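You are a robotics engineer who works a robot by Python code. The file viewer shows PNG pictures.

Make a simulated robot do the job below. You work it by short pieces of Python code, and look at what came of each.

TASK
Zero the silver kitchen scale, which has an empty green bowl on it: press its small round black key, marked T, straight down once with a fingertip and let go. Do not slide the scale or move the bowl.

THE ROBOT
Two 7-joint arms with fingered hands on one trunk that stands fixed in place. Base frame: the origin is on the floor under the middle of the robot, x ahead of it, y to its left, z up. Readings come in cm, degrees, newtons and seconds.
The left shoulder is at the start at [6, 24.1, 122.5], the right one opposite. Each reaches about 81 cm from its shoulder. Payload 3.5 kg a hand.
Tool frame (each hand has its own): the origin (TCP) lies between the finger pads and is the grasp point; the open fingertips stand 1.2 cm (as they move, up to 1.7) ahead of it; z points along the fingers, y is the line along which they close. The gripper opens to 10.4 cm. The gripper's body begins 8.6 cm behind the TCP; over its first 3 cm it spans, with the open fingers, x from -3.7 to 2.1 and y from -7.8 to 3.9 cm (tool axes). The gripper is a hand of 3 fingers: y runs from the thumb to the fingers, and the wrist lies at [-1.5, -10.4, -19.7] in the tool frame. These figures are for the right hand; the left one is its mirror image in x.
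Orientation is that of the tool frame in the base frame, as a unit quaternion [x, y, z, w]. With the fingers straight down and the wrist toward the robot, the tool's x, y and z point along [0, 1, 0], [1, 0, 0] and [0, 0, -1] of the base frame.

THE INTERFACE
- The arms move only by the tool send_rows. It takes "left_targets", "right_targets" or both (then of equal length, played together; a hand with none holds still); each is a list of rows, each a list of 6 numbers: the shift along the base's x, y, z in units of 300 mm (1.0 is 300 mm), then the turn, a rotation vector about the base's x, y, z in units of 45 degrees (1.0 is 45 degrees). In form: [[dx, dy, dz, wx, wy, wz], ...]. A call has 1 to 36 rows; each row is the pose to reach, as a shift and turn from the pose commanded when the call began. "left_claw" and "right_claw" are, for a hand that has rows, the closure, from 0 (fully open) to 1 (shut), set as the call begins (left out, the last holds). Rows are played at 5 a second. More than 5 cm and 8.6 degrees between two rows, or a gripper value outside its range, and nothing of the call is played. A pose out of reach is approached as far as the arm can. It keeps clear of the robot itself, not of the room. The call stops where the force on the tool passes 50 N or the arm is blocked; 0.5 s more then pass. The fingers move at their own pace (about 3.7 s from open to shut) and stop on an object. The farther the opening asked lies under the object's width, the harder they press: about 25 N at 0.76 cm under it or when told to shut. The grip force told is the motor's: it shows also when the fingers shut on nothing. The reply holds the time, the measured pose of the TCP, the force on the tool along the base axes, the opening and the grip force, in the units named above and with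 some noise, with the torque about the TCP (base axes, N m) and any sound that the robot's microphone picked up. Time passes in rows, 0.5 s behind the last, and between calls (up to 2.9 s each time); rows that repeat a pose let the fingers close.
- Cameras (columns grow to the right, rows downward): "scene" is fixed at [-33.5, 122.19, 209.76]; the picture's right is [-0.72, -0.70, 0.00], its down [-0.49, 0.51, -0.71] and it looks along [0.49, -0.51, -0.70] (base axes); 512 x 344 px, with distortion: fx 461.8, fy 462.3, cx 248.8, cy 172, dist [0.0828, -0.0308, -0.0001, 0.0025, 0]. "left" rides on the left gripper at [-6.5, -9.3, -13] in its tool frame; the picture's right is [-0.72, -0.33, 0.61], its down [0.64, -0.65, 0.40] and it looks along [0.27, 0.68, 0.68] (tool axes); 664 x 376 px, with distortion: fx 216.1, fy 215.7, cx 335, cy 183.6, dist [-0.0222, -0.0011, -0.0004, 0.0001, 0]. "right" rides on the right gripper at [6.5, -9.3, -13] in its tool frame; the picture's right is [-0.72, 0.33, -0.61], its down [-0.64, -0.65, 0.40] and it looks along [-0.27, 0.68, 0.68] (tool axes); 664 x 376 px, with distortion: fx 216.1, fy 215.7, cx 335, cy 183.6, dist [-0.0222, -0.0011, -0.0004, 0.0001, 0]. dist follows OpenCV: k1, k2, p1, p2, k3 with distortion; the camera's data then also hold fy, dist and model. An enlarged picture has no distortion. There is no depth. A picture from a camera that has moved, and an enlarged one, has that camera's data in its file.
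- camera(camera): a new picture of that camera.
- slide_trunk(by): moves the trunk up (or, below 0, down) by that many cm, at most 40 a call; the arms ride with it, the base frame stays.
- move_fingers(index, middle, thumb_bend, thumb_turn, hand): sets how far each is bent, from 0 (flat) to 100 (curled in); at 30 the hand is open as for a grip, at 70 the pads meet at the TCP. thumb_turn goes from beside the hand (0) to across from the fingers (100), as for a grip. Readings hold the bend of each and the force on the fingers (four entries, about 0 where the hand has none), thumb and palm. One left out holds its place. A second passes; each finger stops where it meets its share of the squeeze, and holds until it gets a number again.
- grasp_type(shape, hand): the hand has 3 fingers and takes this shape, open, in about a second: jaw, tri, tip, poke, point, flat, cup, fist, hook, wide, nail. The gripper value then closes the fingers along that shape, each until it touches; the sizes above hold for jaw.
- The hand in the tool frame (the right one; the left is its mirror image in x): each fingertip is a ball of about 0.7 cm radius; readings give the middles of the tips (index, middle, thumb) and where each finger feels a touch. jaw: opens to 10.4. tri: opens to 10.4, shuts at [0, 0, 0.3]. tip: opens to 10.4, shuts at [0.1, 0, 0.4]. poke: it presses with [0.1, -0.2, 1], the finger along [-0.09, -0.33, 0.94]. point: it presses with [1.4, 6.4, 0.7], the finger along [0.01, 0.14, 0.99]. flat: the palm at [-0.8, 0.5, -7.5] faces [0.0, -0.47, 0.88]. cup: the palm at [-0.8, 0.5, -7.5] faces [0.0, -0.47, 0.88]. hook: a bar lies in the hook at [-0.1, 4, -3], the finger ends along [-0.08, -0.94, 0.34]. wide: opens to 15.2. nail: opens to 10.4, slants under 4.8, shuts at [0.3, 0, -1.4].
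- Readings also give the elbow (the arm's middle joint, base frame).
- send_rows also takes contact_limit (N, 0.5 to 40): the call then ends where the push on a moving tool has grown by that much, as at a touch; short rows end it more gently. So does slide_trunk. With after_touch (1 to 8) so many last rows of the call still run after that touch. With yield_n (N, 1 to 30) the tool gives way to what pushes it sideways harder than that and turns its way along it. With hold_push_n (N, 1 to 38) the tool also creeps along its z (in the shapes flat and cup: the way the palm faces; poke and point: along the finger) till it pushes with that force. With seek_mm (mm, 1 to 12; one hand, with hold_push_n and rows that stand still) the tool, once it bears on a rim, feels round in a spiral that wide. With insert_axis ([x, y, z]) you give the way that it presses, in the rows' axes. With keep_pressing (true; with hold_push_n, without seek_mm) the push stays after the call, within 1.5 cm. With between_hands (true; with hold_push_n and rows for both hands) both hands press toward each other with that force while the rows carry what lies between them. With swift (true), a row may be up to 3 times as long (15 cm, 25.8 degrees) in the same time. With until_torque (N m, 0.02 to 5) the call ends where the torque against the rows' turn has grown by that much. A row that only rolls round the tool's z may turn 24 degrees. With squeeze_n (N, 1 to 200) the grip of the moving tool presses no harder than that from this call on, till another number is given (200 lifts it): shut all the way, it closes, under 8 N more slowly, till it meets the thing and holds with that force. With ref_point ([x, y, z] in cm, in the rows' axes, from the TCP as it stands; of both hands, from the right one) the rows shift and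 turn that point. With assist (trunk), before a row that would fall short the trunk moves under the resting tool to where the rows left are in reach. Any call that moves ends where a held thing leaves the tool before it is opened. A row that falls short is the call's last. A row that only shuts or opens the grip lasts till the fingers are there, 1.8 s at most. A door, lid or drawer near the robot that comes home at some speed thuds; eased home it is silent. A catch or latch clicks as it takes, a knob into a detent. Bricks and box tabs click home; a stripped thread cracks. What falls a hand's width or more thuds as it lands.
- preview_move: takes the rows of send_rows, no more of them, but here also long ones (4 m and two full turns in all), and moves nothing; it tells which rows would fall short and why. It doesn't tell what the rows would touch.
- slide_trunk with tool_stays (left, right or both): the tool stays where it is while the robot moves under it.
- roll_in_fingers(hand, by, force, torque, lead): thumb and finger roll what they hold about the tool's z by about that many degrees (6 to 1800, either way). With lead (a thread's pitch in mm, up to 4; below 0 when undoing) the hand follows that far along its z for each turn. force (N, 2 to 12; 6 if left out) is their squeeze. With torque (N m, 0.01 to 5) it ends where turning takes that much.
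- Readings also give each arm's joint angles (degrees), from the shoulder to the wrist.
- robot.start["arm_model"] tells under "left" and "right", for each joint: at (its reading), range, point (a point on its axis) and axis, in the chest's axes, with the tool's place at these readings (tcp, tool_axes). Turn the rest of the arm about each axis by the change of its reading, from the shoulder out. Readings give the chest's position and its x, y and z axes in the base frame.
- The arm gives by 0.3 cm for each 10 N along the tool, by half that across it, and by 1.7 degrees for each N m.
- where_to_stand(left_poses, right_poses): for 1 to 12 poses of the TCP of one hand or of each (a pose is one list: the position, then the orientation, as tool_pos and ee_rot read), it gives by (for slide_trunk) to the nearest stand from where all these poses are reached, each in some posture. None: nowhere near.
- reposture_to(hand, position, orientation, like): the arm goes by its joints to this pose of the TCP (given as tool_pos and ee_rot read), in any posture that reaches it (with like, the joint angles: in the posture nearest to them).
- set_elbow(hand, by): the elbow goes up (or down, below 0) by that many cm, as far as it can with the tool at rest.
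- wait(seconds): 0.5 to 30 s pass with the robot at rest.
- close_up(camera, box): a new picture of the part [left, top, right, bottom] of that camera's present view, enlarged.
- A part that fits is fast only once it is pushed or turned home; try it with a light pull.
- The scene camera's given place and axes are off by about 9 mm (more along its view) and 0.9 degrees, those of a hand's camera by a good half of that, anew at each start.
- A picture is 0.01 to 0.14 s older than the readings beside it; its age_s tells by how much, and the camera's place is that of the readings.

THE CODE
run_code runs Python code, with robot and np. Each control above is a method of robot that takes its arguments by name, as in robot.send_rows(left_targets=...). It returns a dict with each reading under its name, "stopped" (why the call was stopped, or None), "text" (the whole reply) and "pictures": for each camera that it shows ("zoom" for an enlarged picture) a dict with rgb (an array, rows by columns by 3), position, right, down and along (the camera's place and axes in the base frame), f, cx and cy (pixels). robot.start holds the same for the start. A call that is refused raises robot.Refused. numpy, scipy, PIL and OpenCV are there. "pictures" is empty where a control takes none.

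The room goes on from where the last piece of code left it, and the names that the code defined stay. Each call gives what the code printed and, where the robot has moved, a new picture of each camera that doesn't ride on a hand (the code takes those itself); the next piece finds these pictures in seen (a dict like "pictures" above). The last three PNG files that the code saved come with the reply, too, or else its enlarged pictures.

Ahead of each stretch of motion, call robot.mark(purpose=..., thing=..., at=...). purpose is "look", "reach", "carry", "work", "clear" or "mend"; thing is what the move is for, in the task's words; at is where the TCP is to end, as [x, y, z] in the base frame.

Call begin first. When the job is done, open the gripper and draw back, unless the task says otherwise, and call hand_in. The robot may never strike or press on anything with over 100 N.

Request:
begin()

```text
The code runs in /workdir/runs/start0.
time: 0.0
left_tool_pos: [36.9, 43.12, 111.39]
left_ee_rot: [0.707, 0.707, 0.0, -0.001]
left_ft_force: [-0.4, -0.3, -0.2]
left_ft_torque: [-0.03, 0.01, -0.01]
left_opening: 10.37
left_finger_force: 0.1
left_shape: jaw
left_bend: [30.0, 30.0, 30.0, 97.0]
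left_finger forces: [0.1, 0.1, 0.0, 0.0, 0.0, 0.0]
left_fingertips: [[-0.6, 5.86, 0.26], [1.12, 5.94, 0.37], [0.0, -5.85, 0.15]]
left_joint angles: [-6.4, 70.1, 46.9, 128.9, 77.2, -94.4, 23.5]
left_elbow: [6.31, 53.16, 113.96]
right_tool_pos: [44.91, 2.48, 108.25]
right_ee_rot: [0.707, 0.708, 0.0, 0.0]
right_ft_force: [1.4, -0.6, -0.1]
right_ft_torque: [0.01, 0.02, -0.02]
right_opening: 10.37
right_finger_force: 0.1
right_shape: jaw
right_bend: [30.0, 30.0, 30.0, 97.0]
right_finger forces: [0.0, 0.0, 0.0, 0.0, 0.0, 0.0]
right_fingertips: [[0.55, 5.72, 0.26], [-1.16, 5.83, 0.41], [-0.06, -5.89, 0.21]]
right_joint angles: [110.7, 10.9, -93.2, 109.0, -113.5, 90.3, -81.4]
right_elbow: [35.21, -27.01, 129.68]
trunk travel left (down, up): [-32.1, 43.3]
chest position: [4.0, -0.02, 122.6]
chest axes: [[0.9938, 0.0004, -0.1113], [-0.0004, 1.0, 0.0], [0.1113, 0.0, 0.9938]]
at 0 s; pictures: scene
```

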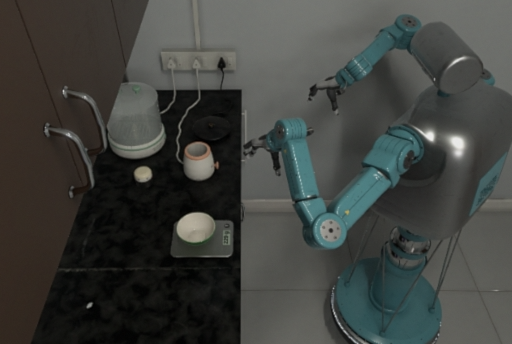

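```python
from PIL import Image
import cv2
print(robot.start.keys())
def save(p,name,s=1):
    im=Image.fromarray(p['rgb'].astype(np.uint8))
    if s!=1: im=im.resize((int(im.width*s),int(im.height*s)),Image.LANCZOS)
    im.save(name)
z=robot.close_up(camera='scene',box=[160,200,250,268])
pz=z['pictures']['zoom']
print({k:v for k,v in pz.items() if k!='rgb'},pz['rgb'].shape)
save(pz,'z.png')
l=robot.camera(camera='left'); pl=l['pictures']['left']; save(pl,'l.png',1.5)
r=robot.camera(camera='right'); pr=r['pictures']['right']; save(pr,'r.png',1.5)
print({k:v for k,v in pl.items() if k!='rgb'})
print({k:v for k,v in pr.items() if k!='rgb'})
print({k:v for k,v in robot.start['pictures']['scene'].items() if k!='rgb'})
```

```text
dict_keys(['stopped', 'text', 'time', 'left_tool_pos', 'left_ee_rot', 'left_ft_force', 'left_ft_torque', 'left_opening', 'left_finger_force', 'left_shape', 'left_bend', 'left_finger forces', 'left_fingertips', 'left_joint angles', 'left_elbow', 'right_tool_pos', 'right_ee_rot', 'right_ft_force', 'right_ft_torque', 'right_opening', 'right_finger_force', 'right_shape', 'right_bend', 'right_finger forces', 'right_fingertips', 'right_joint angles', 'right_elbow', 'trunk travel left (down, up)', 'chest position', 'chest axes', 'pictures', 'arm_model'])
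{'position': array([-33.5 , 122.19, 209.76]), 'right': array([-0.7173, -0.6968,  0.    ]), 'down': array([-0.4905,  0.505 , -0.7102]), 'along': array([ 0.4949, -0.5094, -0.704 ]), 'f': 2359.0, 'cx': 479.1, 'cy': -142.7, 'age_s': 0.107} (346, 512, 3)
{'position': array([ 27.59,  36.57, 124.4 ]), 'right': array([-0.3262, -0.7205, -0.6119]), 'down': array([-0.6527,  0.64  , -0.4056]), 'along': array([ 0.6838,  0.2671, -0.679 ]), 'f': 216.1, 'cx': 335.0, 'cy': 183.6, 'fy': 215.7, 'dist': array([-0.0222, -0.0011, -0.0004,  0.0001,  0.    ]), 'model': 'radial', 'age_s': 0.098}
{'position': array([ 35.64,   9.05, 121.29]), 'right': array([ 0.3275, -0.7187,  0.6134]), 'down': array([-0.6522, -0.6417, -0.4036]), 'along': array([ 0.6838, -0.2678, -0.6789]), 'f': 216.1, 'cx': 335.0, 'cy': 183.6, 'fy': 215.7, 'dist': array([-0.0222, -0.0011, -0.0004,  0.0001,  0.    ]), 'model': 'radial', 'age_s': 0.112}
{'position': array([-33.5 , 122.19, 209.76]), 'right': array([-0.7173, -0.6968,  0.    ]), 'down': array([-0.4905,  0.505 , -0.7102]), 'along': array([ 0.4949, -0.5094, -0.704 ]), 'f': 461.8, 'cx': 248.8, 'cy': 172.0, 'fy': 462.3, 'dist': array([ 0.0828, -0.0308, -0.0001,  0.0025,  0.    ]), 'model': 'radial', 'age_s': 0.107}
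at 0 s; pictures: z.png, l.png, r.png
```

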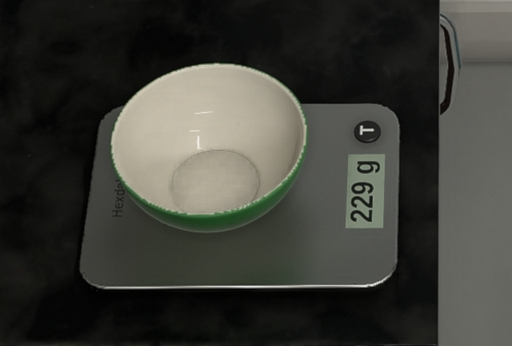

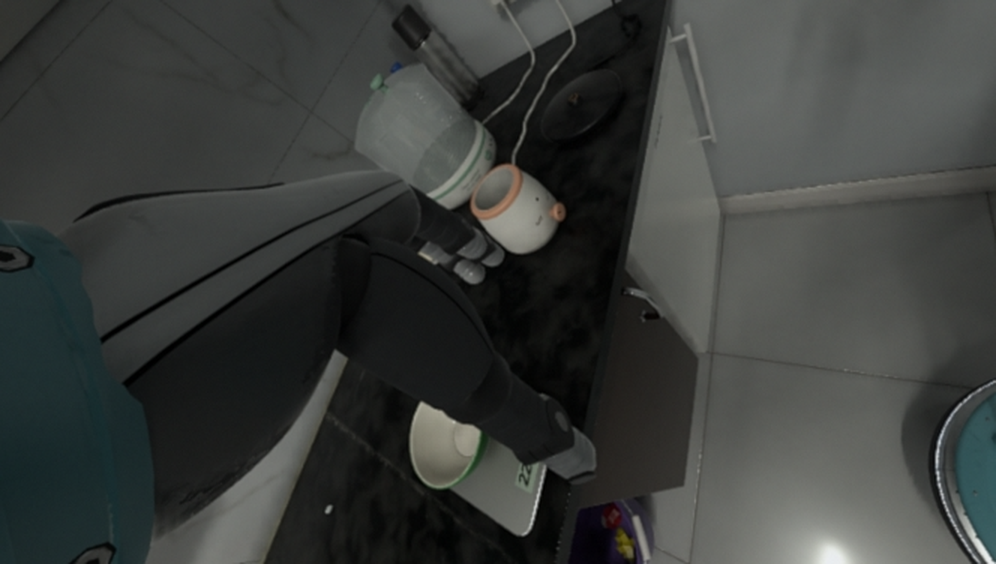

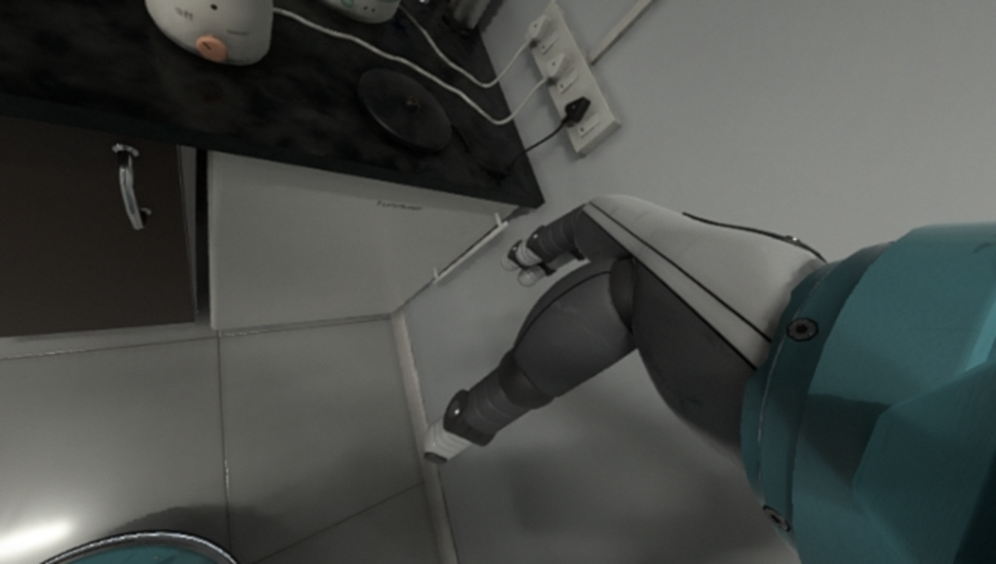

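```python
zl=robot.close_up(camera='left',box=[260,250,400,370])['pictures']['zoom']; save(zl,'zl.png',2)
zs=robot.close_up(camera='scene',box=[200,210,245,265])['pictures']['zoom']; save(zs,'zs.png',2)
save(pz,'z.png',2)
for p in (zl,zs): print({k:v for k,v in p.items() if k!='rgb'},p['rgb'].shape)
```

```text
{'position': array([ 27.59,  36.57, 124.4 ]), 'right': array([-0.3262, -0.7205, -0.6119]), 'down': array([-0.6527,  0.64  , -0.4056]), 'along': array([ 0.6838,  0.2671, -0.679 ]), 'f': 655.1, 'cx': 347.6, 'cy': -202.3, 'age_s': 0.098} (377, 664, 3)
{'position': array([-33.5 , 122.19, 209.76]), 'right': array([-0.7173, -0.6968,  0.    ]), 'down': array([-0.4905,  0.505 , -0.7102]), 'along': array([ 0.4949, -0.5094, -0.704 ]), 'f': 2921.6, 'cx': 422.3, 'cy': -240.3, 'age_s': 0.107} (346, 512, 3)
at 0 s; pictures: zl.png, zs.png, z.png
```

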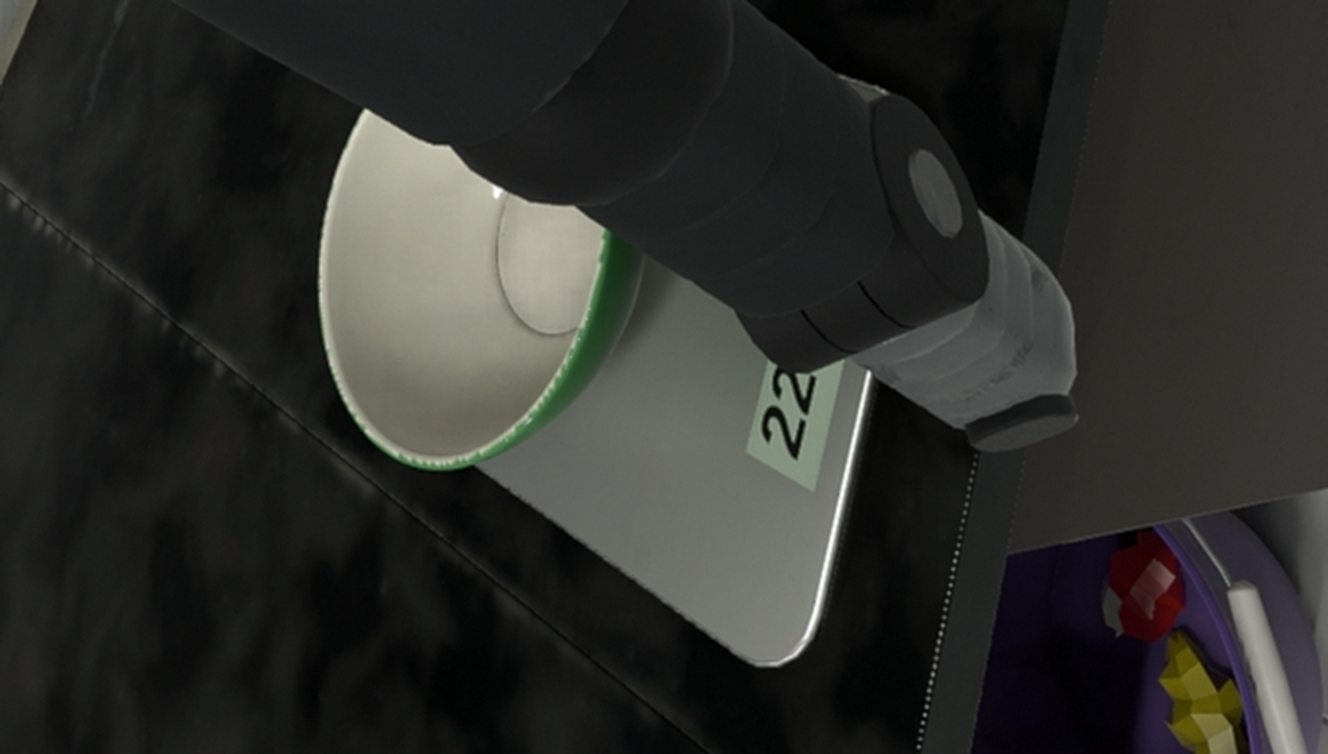

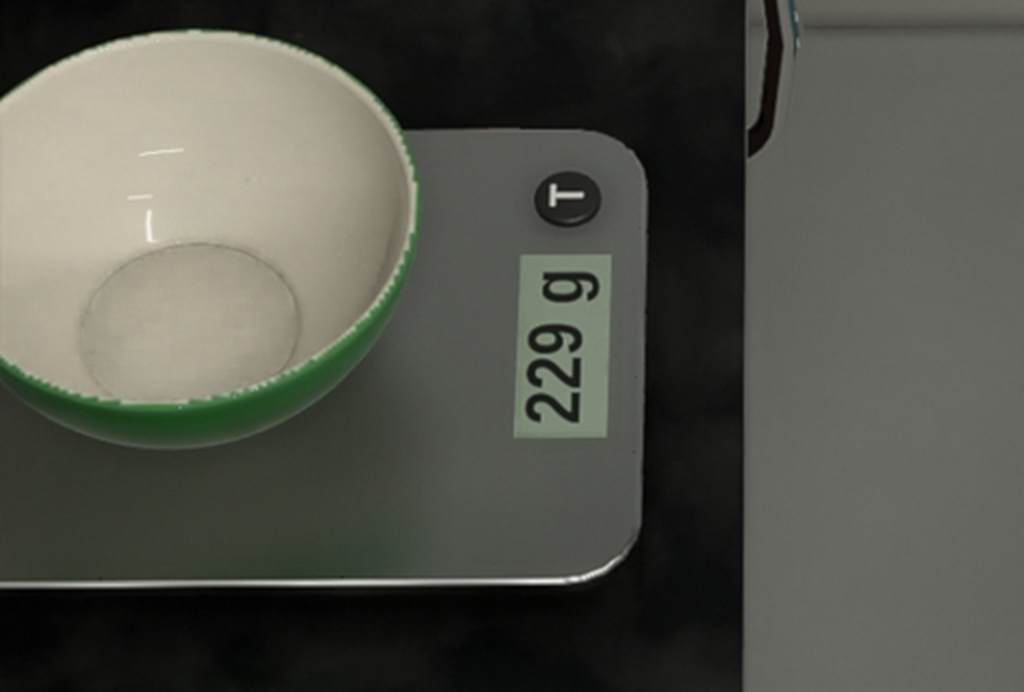

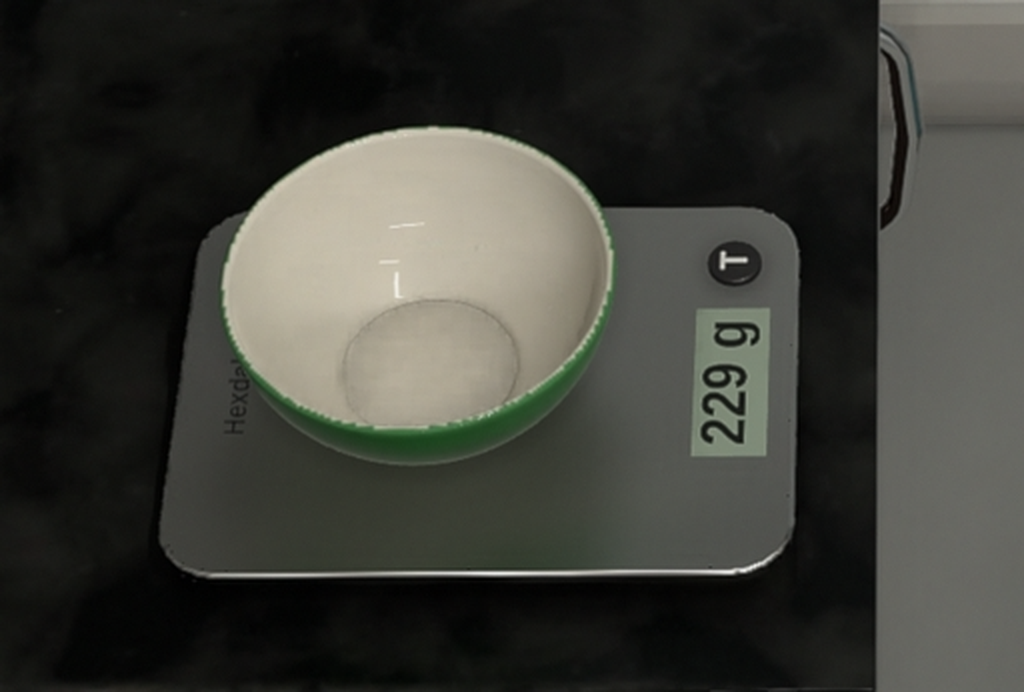

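```python
def ray(p,u,v,s=1):
    u=(u+0.5)/s-0.5; v=(v+0.5)/s-0.5
    if 'dist' in p:
        K=np.array([[p['f'],0,p['cx']],[0,p.get('fy',p['f']),p['cy']],[0,0,1]])
        x,y=cv2.undistortPoints(np.array([[[u,v]]],float),K,np.array(p['dist']))[0,0]
    else:
        x=(u-p['cx'])/p['f']; y=(v-p['cy'])/p['f']
    d=np.array(p['along'])+x*np.array(p['right'])+y*np.array(p['down'])
    return np.array(p['position'],float),d/np.linalg.norm(d)
def tri(rs):
    A=np.zeros((3,3));b=np.zeros(3)
    for o,d in rs:
        M=np.eye(3)-np.outer(d,d);A+=M;b+=M@o
    X=np.linalg.solve(A,b)
    return X,[np.linalg.norm(np.cross(X-o,d)) for o,d in rs]
def onz(r,z):
    o,d=r; return o+d*(z-o[2])/d[2]
def proj(p,X):
    v=np.array(X)-p['position']; x=v@p['right']/(v@p['along']); y=v@p['down']/(v@p['along'])
    if 'dist' in p:
        k1,k2,p1,p2,k3=p['dist']; r2=x*x+y*y; g=1+k1*r2+k2*r2*r2
        x,y=x*g+2*p1*x*y+p2*(r2+2*x*x),y*g+p1*(r2+2*y*y)+2*p2*x*y
    return np.array([p['cx']+p['f']*x,p['cy']+p.get('fy',p['f'])*y])
np.set_printoptions(precision=2,suppress=True)
a=tri([ray(zs,514,437,2),ray(zl,746,452,2)]);b=tri([ray(zs,607,437,2),ray(zl,814,491,2)])
print(a,b,np.linalg.norm(a[0]-b[0]))
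c=tri([ray(zs,618,564,2),ray(zl,790,658,2)]);print(c)
zt=(a[0][2]+b[0][2])/2
print('key',onz(ray(zs,567,196,2),zt+0.3))
for n,uv in dict(a=(800,208),b=(795,575),c=(155,575),d=(205,208)).items(): print(n,onz(ray(pz,*uv,2),zt))
for h in (4,5,6,7,8):
    P=np.array([onz(ray(pz,*uv,2),zt+h) for uv in [(222,290),(430,126),(614,260),(400,430),(280,180),(550,168),(560,365),(280,395)]])
    Q=np.array([onz(ray(zl,*uv,2),zt+h) for uv in [(366,112),(319,280),(350,405),(440,466),(545,400),(590,305),(606,240)]])
    for R in (P,Q):
        s=np.linalg.lstsq(np.c_[2*R[:,:2],np.ones(len(R))],(R[:,:2]**2).sum(1),rcond=None)[0]
        print(h,s[:2],np.sqrt(s[2]+s[0]**2+s[1]**2))
```

```text
(array([36.91, 62.72, 85.56]), [np.float64(0.5123565060246174), np.float64(0.5123565060246015)]) (array([35.18, 60.98, 85.42]), [np.float64(0.4597945887498491), np.float64(0.4597945887498519)]) 2.4573891758749213
(array([32.07, 63.57, 85.4 ]), [np.float64(0.41400036743917845), np.float64(0.4140003674391582)])
key [40.97 56.31 85.79]
a [41.2  53.01 85.49]
b [30.67 63.56 85.49]
c [45.18 77.66 85.49]
d [55.65 67.04 85.49]
4 [45.75 65.83] 6.20825567339129
4 [47.35 69.02] 7.066045204766631
5 [45.09 66.3 ] 6.156636563752891
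5 [46.78 68.09] 6.863640570681575
6 [44.43 66.77] 6.1050174541154325
6 [46.22 67.17] 6.661235936595284
7 [43.77 67.23] 6.05339834447796
7 [45.65 66.24] 6.4588313025096795
8 [43.11 67.7 ] 6.001779234840323
8 [45.09 65.31] 6.25642666842316
at 0 s; pictures: none, as the robot has not moved
```

```python
from scipy.spatial.transform import Rotation as Rot
for j in robot.start['arm_model']['left'].items(): print(j)
print(robot.preview_move(left_targets=[[4.3/30,13.2/30,-17/30,0,0,0],[4.3/30,13.2/30,-25/30,0,0,0]])['text'])
print(robot.preview_move(left_targets=[[4.3/30,13.2/30,-17/30,0,-10/45,0],[4.3/30,13.2/30,-25/30,0,-10/45,0]])['text'])
robot.mark(purpose='reach',thing="the scale's T key",at=[41,56.3,94])
g=robot.grasp_type(shape='poke',hand='left'); print(g['text'])
pl1=robot.camera(camera='left')['pictures']['left']; save(pl1,'l.png',2)
zl1=robot.close_up(camera='left',box=[260,230,400,370])['pictures']['zoom']; save(zl1,'zl.png',2)
```

```text
('at', [-6.39, 70.14, 46.87, 128.89, 77.25, -94.38, 23.47])
('range', [[-66.0, 170.0], [-23.0, 147.0], [-147.0, 147.0], [2.0, 144.0], [-164.0, 164.0], [-115.0, 115.0], [-172.0, 172.0]])
('point', [[2.0, 17.35, 0.0], [2.0, 24.05, 0.0], [1.66, 32.56, -3.05], [3.03, 53.13, -8.44], [9.76, 52.14, -2.01], [21.35, 44.62, 10.93], [25.13, 44.62, 6.94]])
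('axis', [[0.0, -1.0, 0.0], [0.9938, 0.0, -0.1112], [0.0378, -0.9405, 0.3376], [0.6538, -0.2322, -0.7201], [-0.612, 0.3974, -0.6838], [-0.2897, -0.9171, -0.2738], [-0.6871, 0.0001, 0.7266]])
('slides', [False, False, False, False, False, False, False])
('tcp', [33.92, 43.1, -7.5])
('tool_axes', [[0.0004, 1.0, 0.0001], [0.9938, -0.0004, 0.1114], [0.1114, 0.0001, -0.9938]])
every row is in reach
left fingertips at the last pose, as now bent (base frame): [[47.0, 55.7, 86.1], [47.1, 57.4, 86.0], [35.3, 56.3, 86.2]]
every row is in reach
left fingertips at the last pose, as now bent (base frame): [[46.9, 55.7, 87.2], [47.1, 57.4, 87.1], [35.4, 56.3, 85.2]]
time: 1.6
left_tool_pos: [36.91, 43.1, 111.39]
left_ee_rot: [0.707, 0.707, 0.0, -0.001]
left_ft_force: [-0.9, -0.5, 0.2]
left_ft_torque: [-0.01, -0.04, -0.02]
left_opening: 0.02
left_finger_force: 0.0
left_shape: poke
left_bend: [67.0, 91.0, 100.0, 91.0]
left_finger forces: [0.1, 0.0, 0.1, 0.0, 0.0, 0.0]
left_fingertips: [[-0.16, 0.49, 0.57], [0.9, -0.32, -4.5], [-1.22, 0.15, -3.68]]
left_joint angles: [-6.4, 70.1, 46.9, 128.9, 77.2, -94.4, 23.5]
left_elbow: [6.07, 53.19, 114.01]
right_tool_pos: [44.91, 2.49, 108.25]
right_ee_rot: [0.707, 0.708, 0.0, 0.0]
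right_ft_force: [-0.2, 0.6, -0.6]
right_ft_torque: [-0.02, 0.0, -0.03]
right_opening: 10.37
right_finger_force: 0.0
right_shape: jaw
right_bend: [30.0, 30.0, 30.0, 97.0]
right_finger forces: [0.0, 0.0, 0.1, 0.1, 0.0, 0.0]
right_fingertips: [[0.55, 5.72, 0.26], [-1.16, 5.83, 0.41], [-0.06, -5.89, 0.21]]
right_joint angles: [110.7, 10.9, -93.2, 109.0, -113.5, 90.3, -81.4]
right_elbow: [35.21, -27.01, 129.68]
trunk travel left (down, up): [-32.1, 43.3]
chest position: [3.99, -0.02, 122.6]
chest axes: [[0.9938, 0.0, -0.1112], [0.0, 1.0, 0.0], [0.1112, 0.0, 0.9938]]
at 2 s; pictures: scene, l.png, zl.png
```

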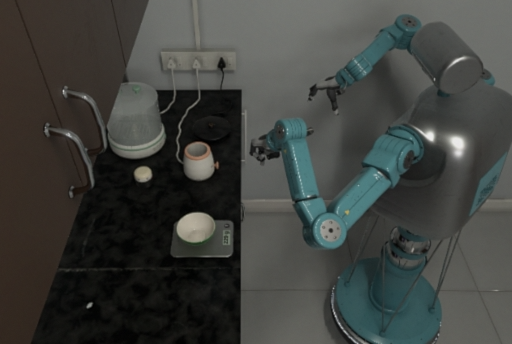

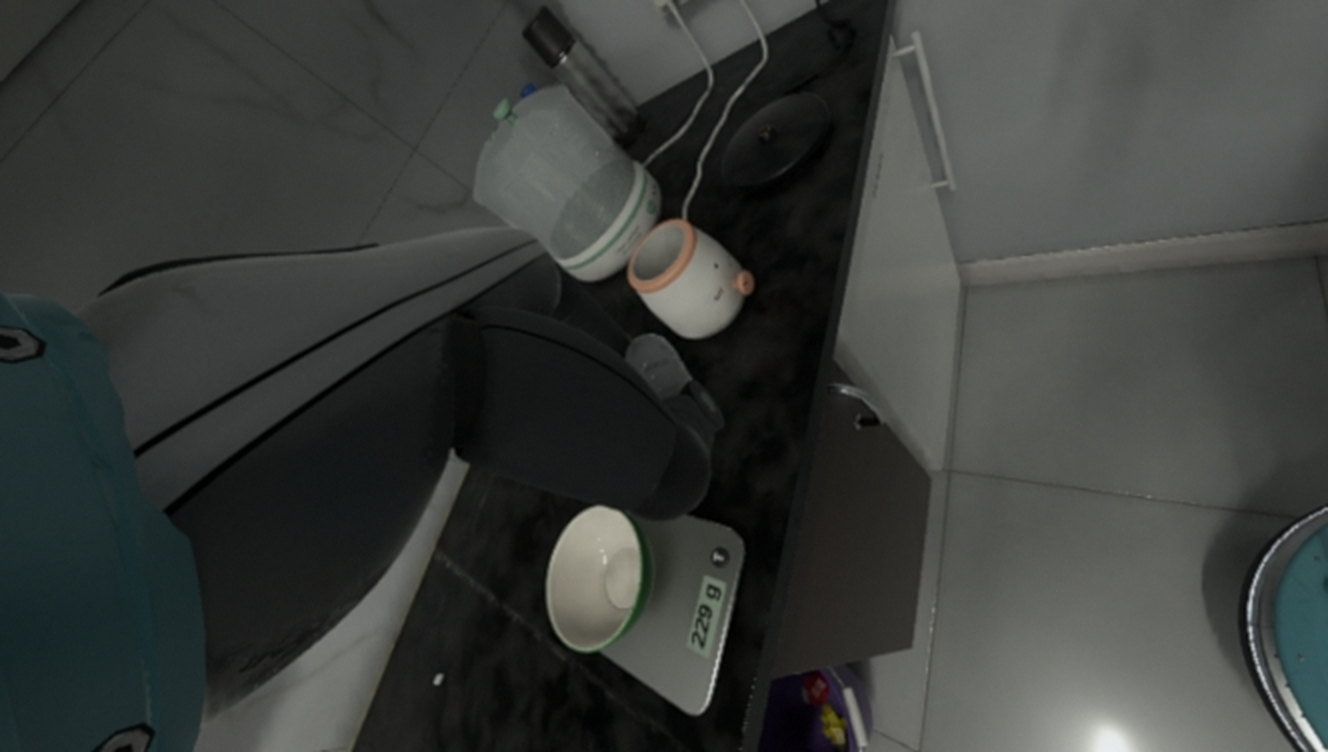

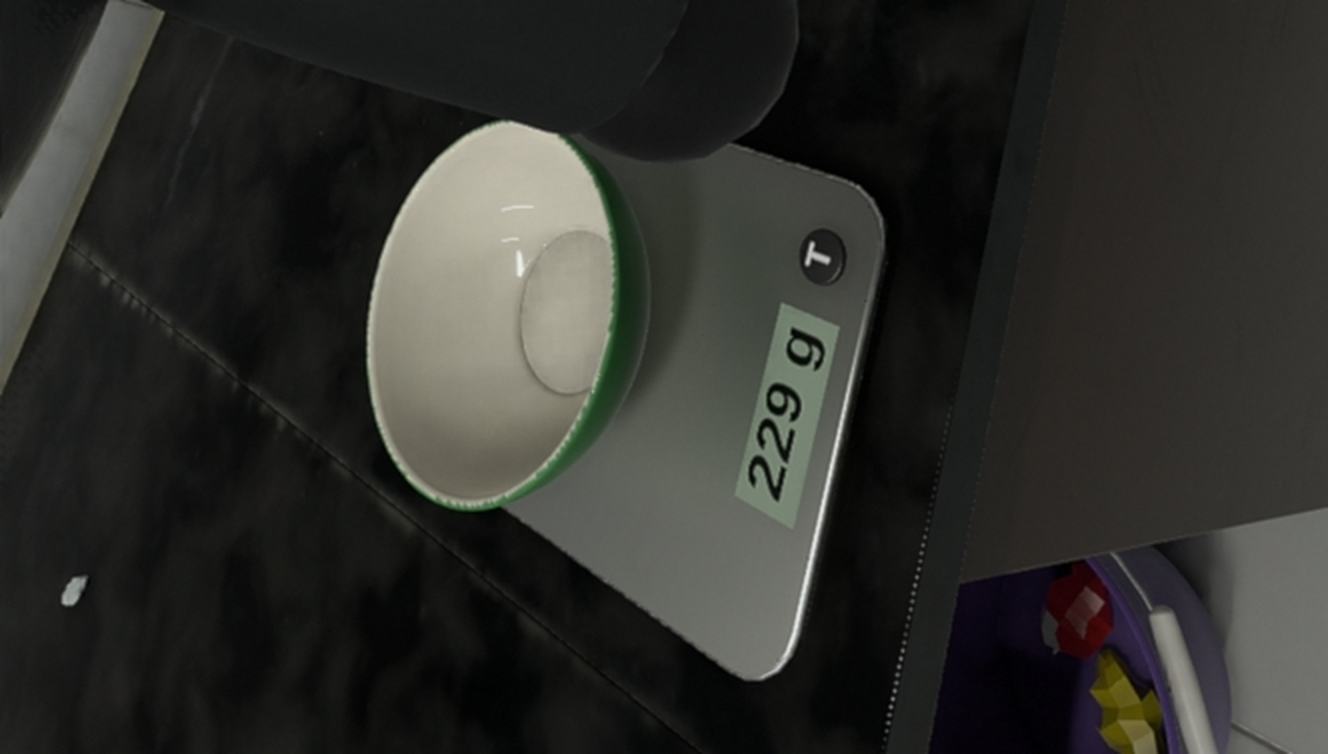

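```python
k0=tri([ray(zs,567,196,2),ray(zl1,820,255,2)]); print(k0)
def line(d,w=(0,0,0),n=10):
    t=np.arange(1,n+1)/n; s=t*t*(3-2*t)
    return [list(np.r_[np.array(d)*a/30,np.array(w)*a/45]) for a in s]
R0=Rot.from_quat(g['left_ee_rot']); R1=Rot.from_rotvec([0,-12,0],degrees=True)*R0
tip=np.array(g['left_fingertips'][0])
goal=k0[0]+[0,0,6.7]-R1.apply(tip); print(goal)
rows=line(goal-np.array(g['left_tool_pos']),(0,-12,0),10)
print(robot.preview_move(left_targets=rows)['text'])
robot.mark(purpose='reach',thing="the scale's T key",at=[float(x) for x in goal])
m=robot.send_rows(left_targets=rows); print(m['text'])
pl2=robot.camera(camera='left')['pictures']['left']; save(pl2,'l.png',2)
zl2=robot.close_up(camera='left',box=[290,160,450,370])['pictures']['zoom']; save(zl2,'zl.png',2)
zs2=robot.close_up(camera='scene',box=[200,190,260,250])['pictures']['zoom']; save(zs2,'zs.png',2)
```

```text
(array([42.04, 56.  , 85.27]), [np.float64(0.6648085665204297), np.float64(0.6648085665204432)])
[41.45 56.16 92.43]
every row is in reach
left fingertips at the last pose, as now bent (base frame): [[42.0, 56.1, 92.1], [40.2, 57.1, 96.8], [40.8, 55.0, 96.1]]
time: 4.0
left_tool_pos: [41.25, 55.92, 92.33]
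left_ee_rot: [0.704, 0.702, 0.071, 0.075]
left_ft_force: [0.2, 0.5, -0.4]
left_ft_torque: [-0.03, -0.03, 0.0]
left_opening: 0.02
left_finger_force: 0.1
left_shape: poke
left_bend: [71.0, 93.0, 100.0, 100.0]
left_finger forces: [0.0, 0.0, 0.0, 0.1, 0.0, 0.0]
left_fingertips: [[-0.25, -0.08, 0.28], [0.89, -0.38, -4.75], [-0.58, -0.26, -4.1]]
left_joint angles: [-11.4, 45.4, 38.9, 100.3, 65.3, -61.4, -20.5]
left_elbow: [1.94, 47.05, 102.9]
right_tool_pos: [44.91, 2.48, 108.25]
right_ee_rot: [0.707, 0.708, 0.0, 0.0]
right_ft_force: [0.4, 0.5, -0.3]
right_ft_torque: [0.02, 0.02, -0.01]
right_opening: 10.37
right_finger_force: 0.1
right_shape: jaw
right_bend: [30.0, 30.0, 30.0, 97.0]
right_finger forces: [0.1, 0.0, 0.0, 0.0, 0.0, 0.0]
right_fingertips: [[0.55, 5.72, 0.26], [-1.16, 5.83, 0.41], [-0.06, -5.89, 0.21]]
right_joint angles: [110.7, 10.9, -93.2, 109.0, -113.5, 90.3, -81.4]
right_elbow: [35.21, -27.01, 129.68]
left joints allow a turn about the tool's z of: [160.0, -240.0]
trunk travel left (down, up): [-32.1, 43.3]
chest position: [4.0, -0.02, 122.6]
chest axes: [[0.9938, 0.0, -0.1113], [0.0, 1.0, 0.0], [0.1113, 0.0, 0.9938]]
at 4 s; pictures: scene, l.png, zl.png, zs.png
```

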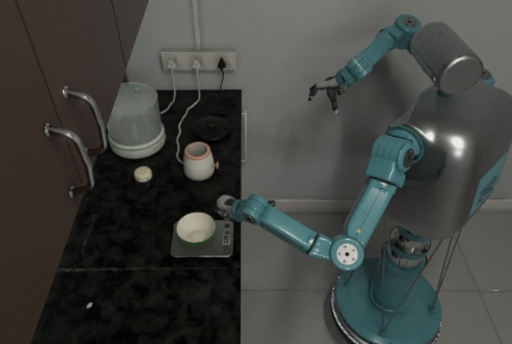

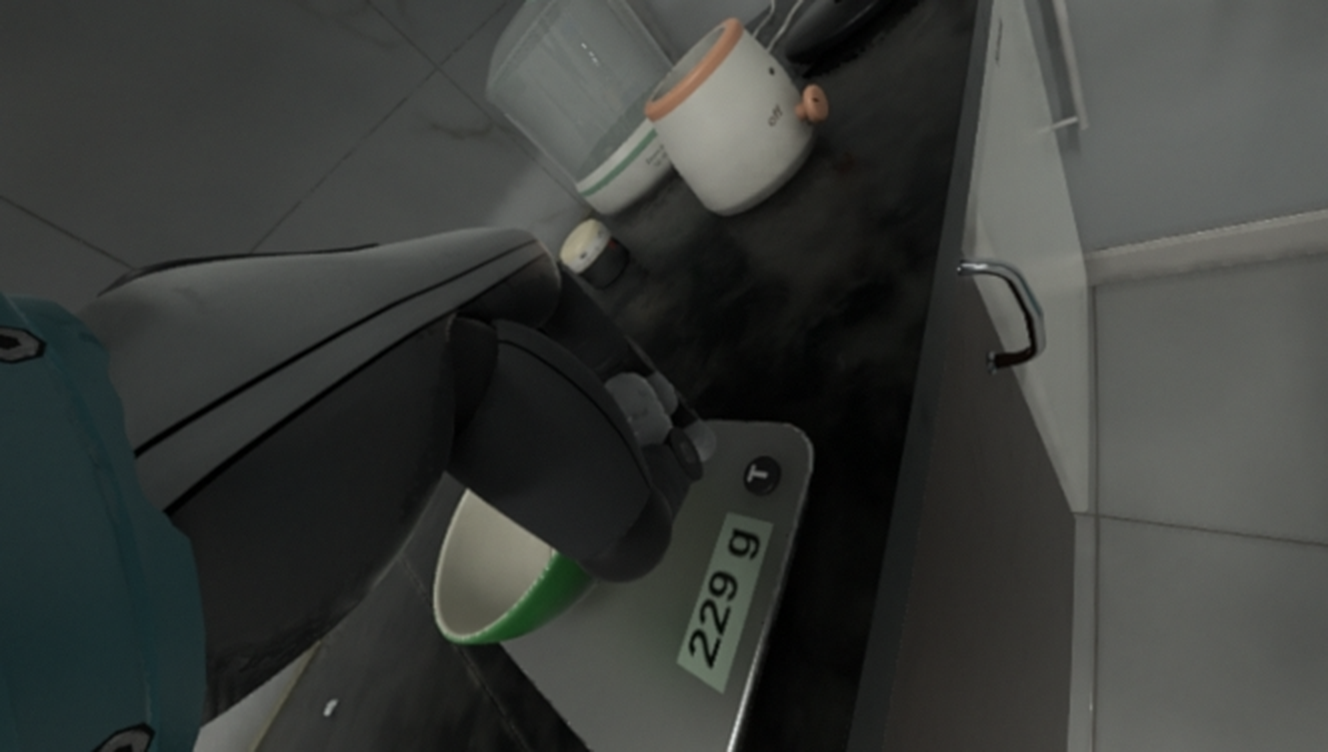

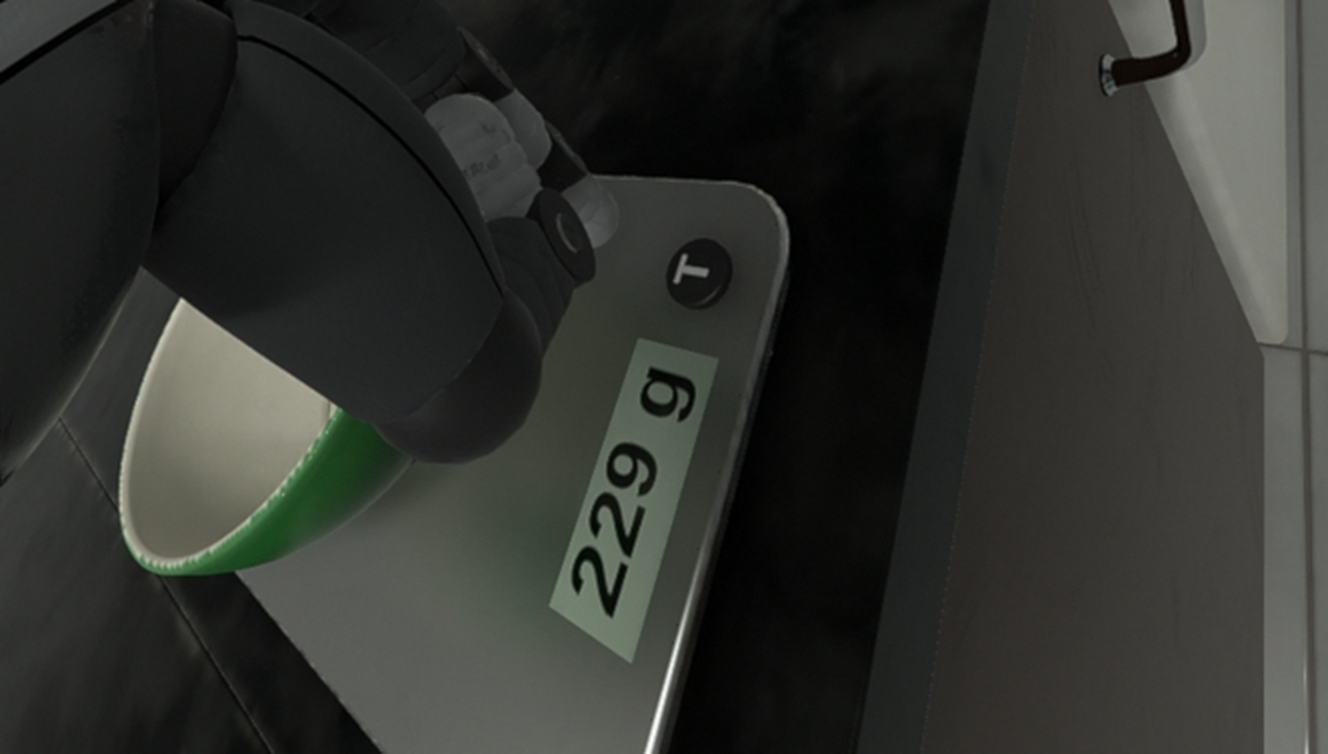

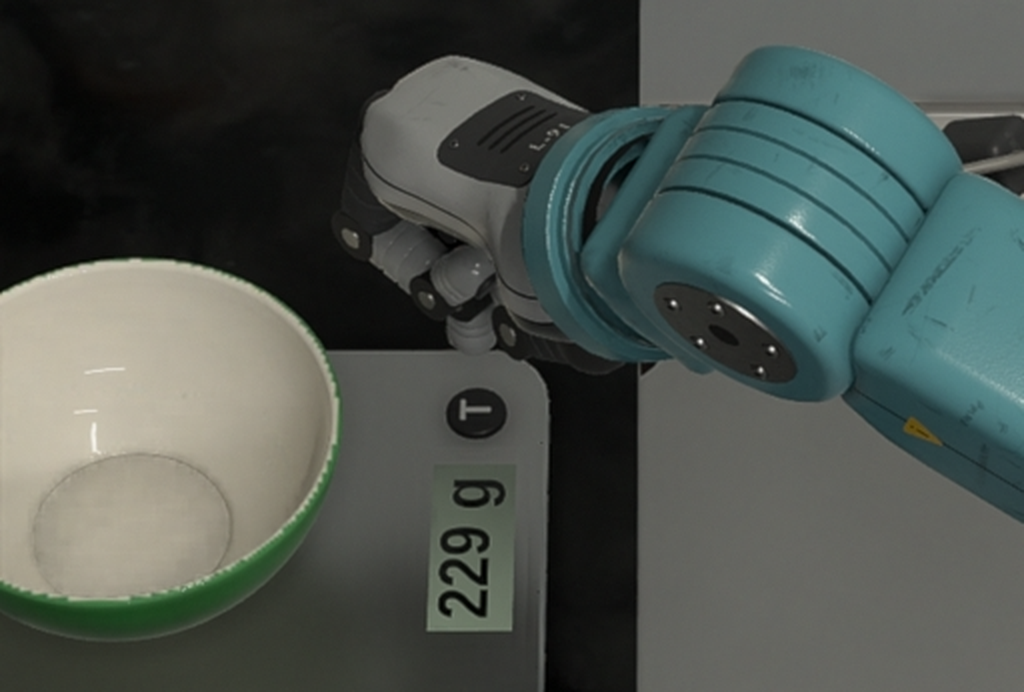

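```python
cl=robot.close_up(camera='left',box=[330,195,400,257]); zl3=cl['pictures']['zoom']
cs=robot.close_up(camera='scene',box=[212,205,240,235]); zs3=cs['pictures']['zoom']
print(cl['text']); print(cl.keys())
Rm=Rot.from_quat(m['left_ee_rot']); T=np.array(m['left_tool_pos'])+Rm.apply(m['left_fingertips'][0]); print('tip',T)
print('left-left',tri([ray(zl1,820,255,2),ray(zl2,696,271,2)]))
print('left-scene',tri([ray(zs2,476,410,2),ray(zl2,696,271,2)]))
for A,B,C in [((780,302),(637,338),(435,464)),((840,326),(719,358),(517,464)),((794,528),(632,663),(512,631)),((735,495),(549,606),(427,631))]:
    print(tri([ray(zl1,*A,2),ray(zl2,*B,2)]),tri([ray(zs2,*C,2),ray(zl2,*B,2)]))
from PIL import ImageDraw
for p,n in ((zl3,'zl.png'),(zs3,'zs.png')):
    s=2
    im=Image.fromarray(np.clip((p['rgb']/255.)**0.65*255,0,255).astype(np.uint8)); im=im.resize((im.width*s,im.height*s),Image.LANCZOS)
    u=(proj(p,T)+.5)*s-.5; rr=0.7*p['f']*s/((T-p['position'])@p['along']); print(u,rr,p['position'])
    ImageDraw.Draw(im).ellipse([u[0]-rr,u[1]-rr,u[0]+rr,u[1]+rr],outline='red'); im.save(n)
```

```text
6.02 times; it has an f, cx and cy of its own
dict_keys(['stopped', 'text', '6.02 times; it has an f, cx and cy of its own', 'pictures'])
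tip [41.23 55.67 92.04]
left-left (array([41.61, 54.75, 88.07]), [np.float64(0.09961699266623725), np.float64(0.09961699266622959)])
left-scene (array([42.41, 55.57, 85.35]), [np.float64(1.02508907279931), np.float64(1.0250890727993014)])
(array([41.17, 57.04, 87.85]), [np.float64(0.07814563707568467), np.float64(0.07814563707569615)]) (array([41.69, 57.97, 85.5 ]), [np.float64(0.9808610798997992), np.float64(0.9808610798997976)])
(array([39.38, 55.2 , 87.9 ]), [np.float64(0.07926371383977811), np.float64(0.07926371383979564)]) (array([40.18, 56.11, 84.93]), [np.float64(0.8824956418869601), np.float64(0.8824956418869662)])
(array([35.35, 60.27, 86.8 ]), [np.float64(0.02886551742071686), np.float64(0.028865517420707042)]) (array([35.28, 60.92, 85.41]), [np.float64(0.5393122781610068), np.float64(0.539312278161)])
(array([36.97, 61.72, 87.36]), [np.float64(0.009016662959903315), np.float64(0.009016662959911008)]) (array([37.  , 62.69, 85.73]), [np.float64(0.6678326273786483), np.float64(0.6678326273786445)])
[402.55 389.7 ] 107.37000520717625 [ 29.51  49.47 103.2 ]
[536.42 166.49] 48.66655041070121 [-33.5  122.19 209.76]
at 4 s; pictures: zl.png, zs.png
```

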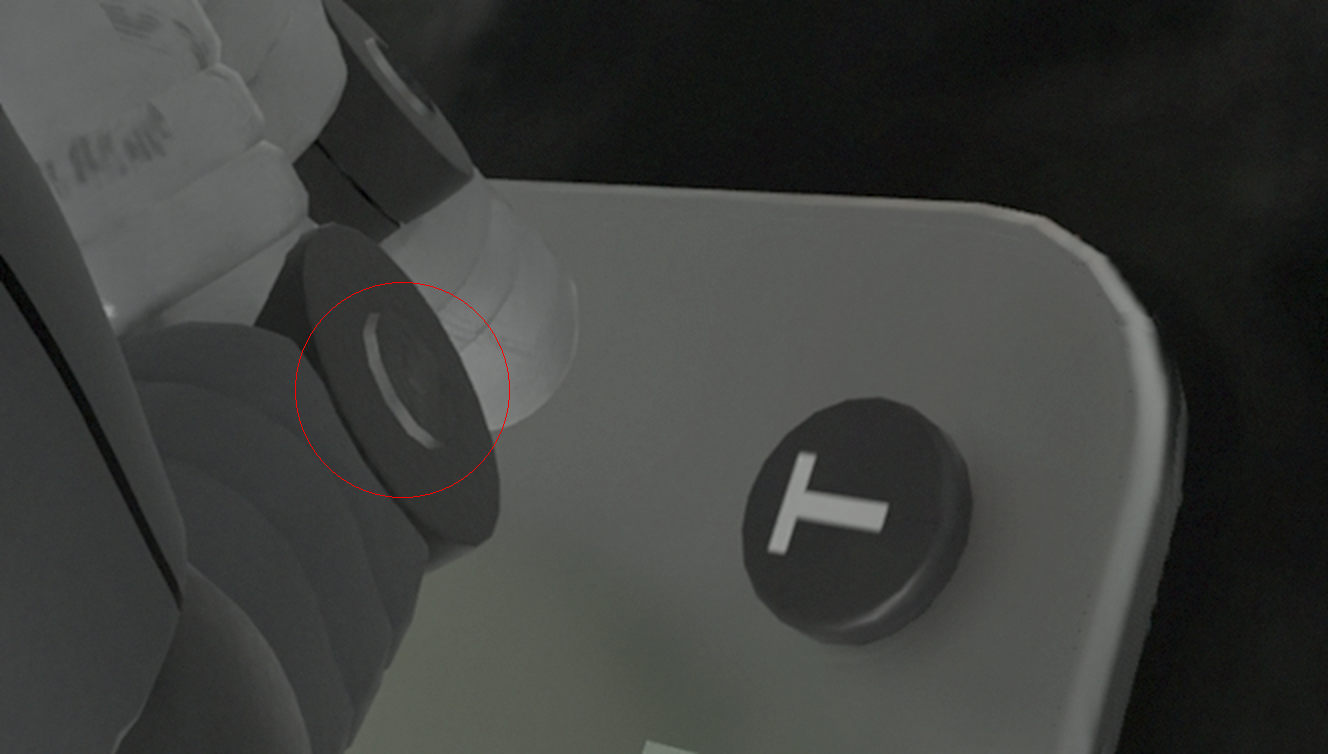

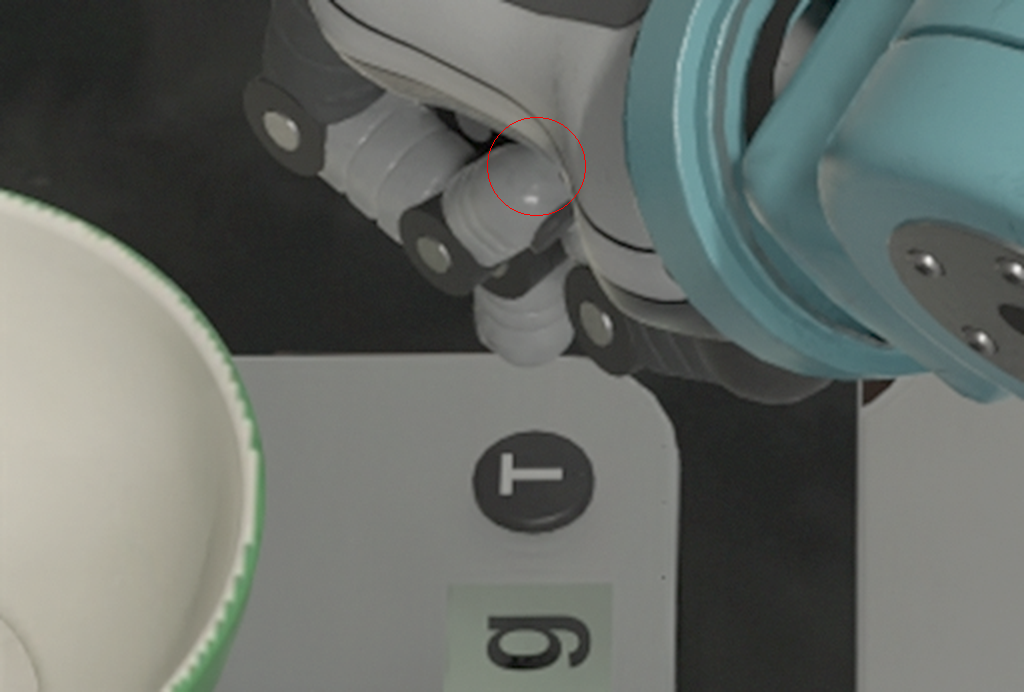

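```python
from scipy.optimize import least_squares
def pj(p,X,c):
    M=np.array([p['right'],p['down'],p['along']])
    v=Rot.from_rotvec(c[3:],degrees=True).apply(M@(np.array(X)-p['position'])-c[:3])
    return np.array([p['cx']+p['f']*v[0]/v[2],p['cy']+p['f']*v[1]/v[2]]),v[2]
obs=[] # pic, cam, point id, uv(2x), sigma cm
for i,(A,B,C) in enumerate([((780,302),(637,338),(435,464)),((840,326),(719,358),(517,464)),((794,528),(632,663),(512,631)),((735,495),(549,606),(427,631))]):
    obs+=[(zl1,0,i,A,.08),(zl2,0,i,B,.04),(zs2,1,i,C,.05)]
obs+=[(zl1,0,4,(820,255),.08),(zl3,0,4,(840,511),.04),(zs3,1,4,(533,475),.05)]
obs+=[(zl3,0,T,(472,326),.06),(zs3,1,T,(526,319),.08)]
def unpack(x):
    P=[np.r_[x[12+2*i:14+2*i],x[20]] for i in range(4)]+[x[21:24]]
    return x[:6],x[6:12],P
def res(x):
    c0,c1,P=unpack(x); r=[]
    for p,c,i,uv,sg in obs:
        X=P[i] if isinstance(i,int) else i
        u,d=pj(p,X,(c0,c1)[c]); r+=list((u-((np.array(uv)+.5)/2-.5))*d/p['f']/sg)
    r+=list(c0/np.array([.3,.3,.4,.35,.35,.35]))+list(c1/np.array([.55,.55,.9,.55,.55,.55]))
    r.append((P[4][2]-x[20]-.3)/.15)
    return np.array(r)
x0=np.r_[np.zeros(12),41,57,39,55,35,60,37,62,87,41.6,55,87.5]
s=least_squares(res,x0); c0,c1,P=unpack(s.x)
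print(c0,c1,np.array(P),s.cost); print(s.fun); print(np.sqrt(np.diag(np.linalg.inv(s.jac.T@s.jac)))[21:24])
print('key - tip',P[4]-T)
```

```text
[-0.47  0.47  0.57  0.17 -0.25  0.04] [ 0.07 -0.2  -0.22 -0.77 -0.    0.33] [[41.08 57.54 87.88]
 [39.37 55.8  87.88]
 [35.1  60.1  87.88]
 [36.81 61.82 87.88]
 [41.55 55.35 88.06]] 6.889810629858582
[ 0.66 -0.12  0.38  0.2  -0.71  0.08  0.02 -0.15 -0.29  0.32  0.24 -0.49
 -0.14  0.27 -0.29 -0.21  0.4  -0.03 -0.13 -0.14  0.18 -0.13  0.03  0.42
  0.23  0.16 -0.3   0.03  0.14 -0.27 -0.31 -0.03 -0.14  0.42 -1.58  1.56
  1.42  0.48 -0.73  0.12  0.13 -0.36 -0.25 -1.4  -0.    0.6  -0.81]
[0.1  0.06 0.12]
key - tip [ 0.32 -0.31 -3.98]
at 4 s; pictures: none, as the robot has not moved
```

```python
print(pl2['position'],zl2['position'],zl3['position'],np.array(m['left_tool_pos'])+Rm.apply([-6.5,-9.3,-13]))
print(zl2['along']*100,zl3['along']*100)
print(pl1['position'],zl1['position'],np.array(g['left_tool_pos'])+R0.apply([-6.5,-9.3,-13]))
print(robot.preview_move(left_targets=[[0,0,0,0,0,0]])['text'])
```

```text
[ 29.51  49.47 103.2 ] [ 29.51  49.47 103.2 ] [ 29.51  49.47 103.2 ] [ 29.46  49.52 103.18]
[ 81.    26.37 -52.38] [ 81.    26.37 -52.38]
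[ 27.6   36.55 124.4 ] [ 27.6   36.55 124.4 ] [ 27.63  36.58 124.39]
every row is in reach
left fingertips at the last pose, as now bent (base frame): [[41.4, 55.9, 92.2], [40.1, 57.1, 97.0], [40.3, 55.6, 96.4]]
at 4 s; pictures: scene
```

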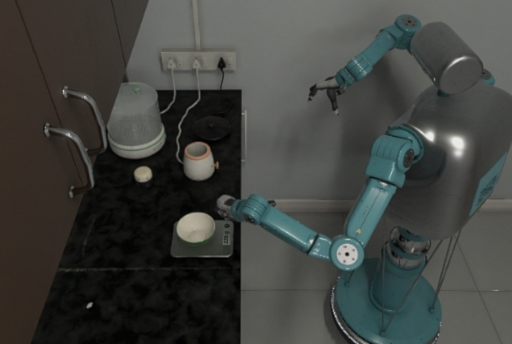

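```python
K=P[4].copy()
d=np.array([0.27,-0.38,-2.3])
robot.mark(purpose='reach',thing="the scale's T key",at=[float(x) for x in np.array(m['left_tool_pos'])+d])
m2=robot.send_rows(left_targets=line(d,n=3))
print('\n'.join(l for l in m2['text'].split('\n') if not l.startswith('right')))
T2=np.array(m2['left_tool_pos'])+Rot.from_quat(m2['left_ee_rot']).apply(m2['left_fingertips'][0]); print(T2,K-T2)
zl4=robot.close_up(camera='left',box=[330,195,400,257])['pictures']['zoom']
zs4=robot.close_up(camera='scene',box=[212,212,240,246])['pictures']['zoom']
def gsave(p,n,s=2):
    im=Image.fromarray(np.clip((p['rgb']/255.)**0.65*255,0,255).astype(np.uint8)); im.resize((im.width*s,im.height*s),Image.LANCZOS).save(n)
gsave(zl4,'zl.png');gsave(zs4,'zs.png')
print('pred key in left',pj(zl4,K,c0)[0]*2+.5,'pred tip in scene',pj(zs4,T2,c1)[0]*2+.5)
```

```text
time: 5.0
left_tool_pos: [41.57, 55.72, 90.11]
left_ee_rot: [0.704, 0.703, 0.071, 0.075]
left_ft_force: [0.4, -1.0, 0.6]
left_ft_torque: [0.01, 0.01, -0.01]
left_opening: 0.02
left_finger_force: 0.0
left_shape: poke
left_bend: [71.0, 93.0, 100.0, 100.0]
left_finger forces: [0.0, 0.0, 0.0, 0.1, 0.0, 0.0]
left_fingertips: [[-0.25, -0.08, 0.28], [0.89, -0.38, -4.75], [-0.58, -0.26, -4.1]]
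left_joint angles: [-10.7, 43.9, 36.3, 98.3, 64.3, -58.7, -22.1]
left_elbow: [2.06, 46.06, 101.95]
left joints allow a turn about the tool's z of: [150.0, -240.0]
trunk travel left (down, up): [-32.1, 43.3]
chest position: [4.0, -0.02, 122.6]
chest axes: [[0.9938, 0.0, -0.1113], [0.0, 1.0, 0.0], [0.1113, 0.0, 0.9938]]
[41.55 55.47 89.82] [ 0.   -0.11 -1.76]
pred key in left [642.87 434.55] pred tip in scene [523.02 211.39]
at 5 s; pictures: scene, zl.png, zs.png
```

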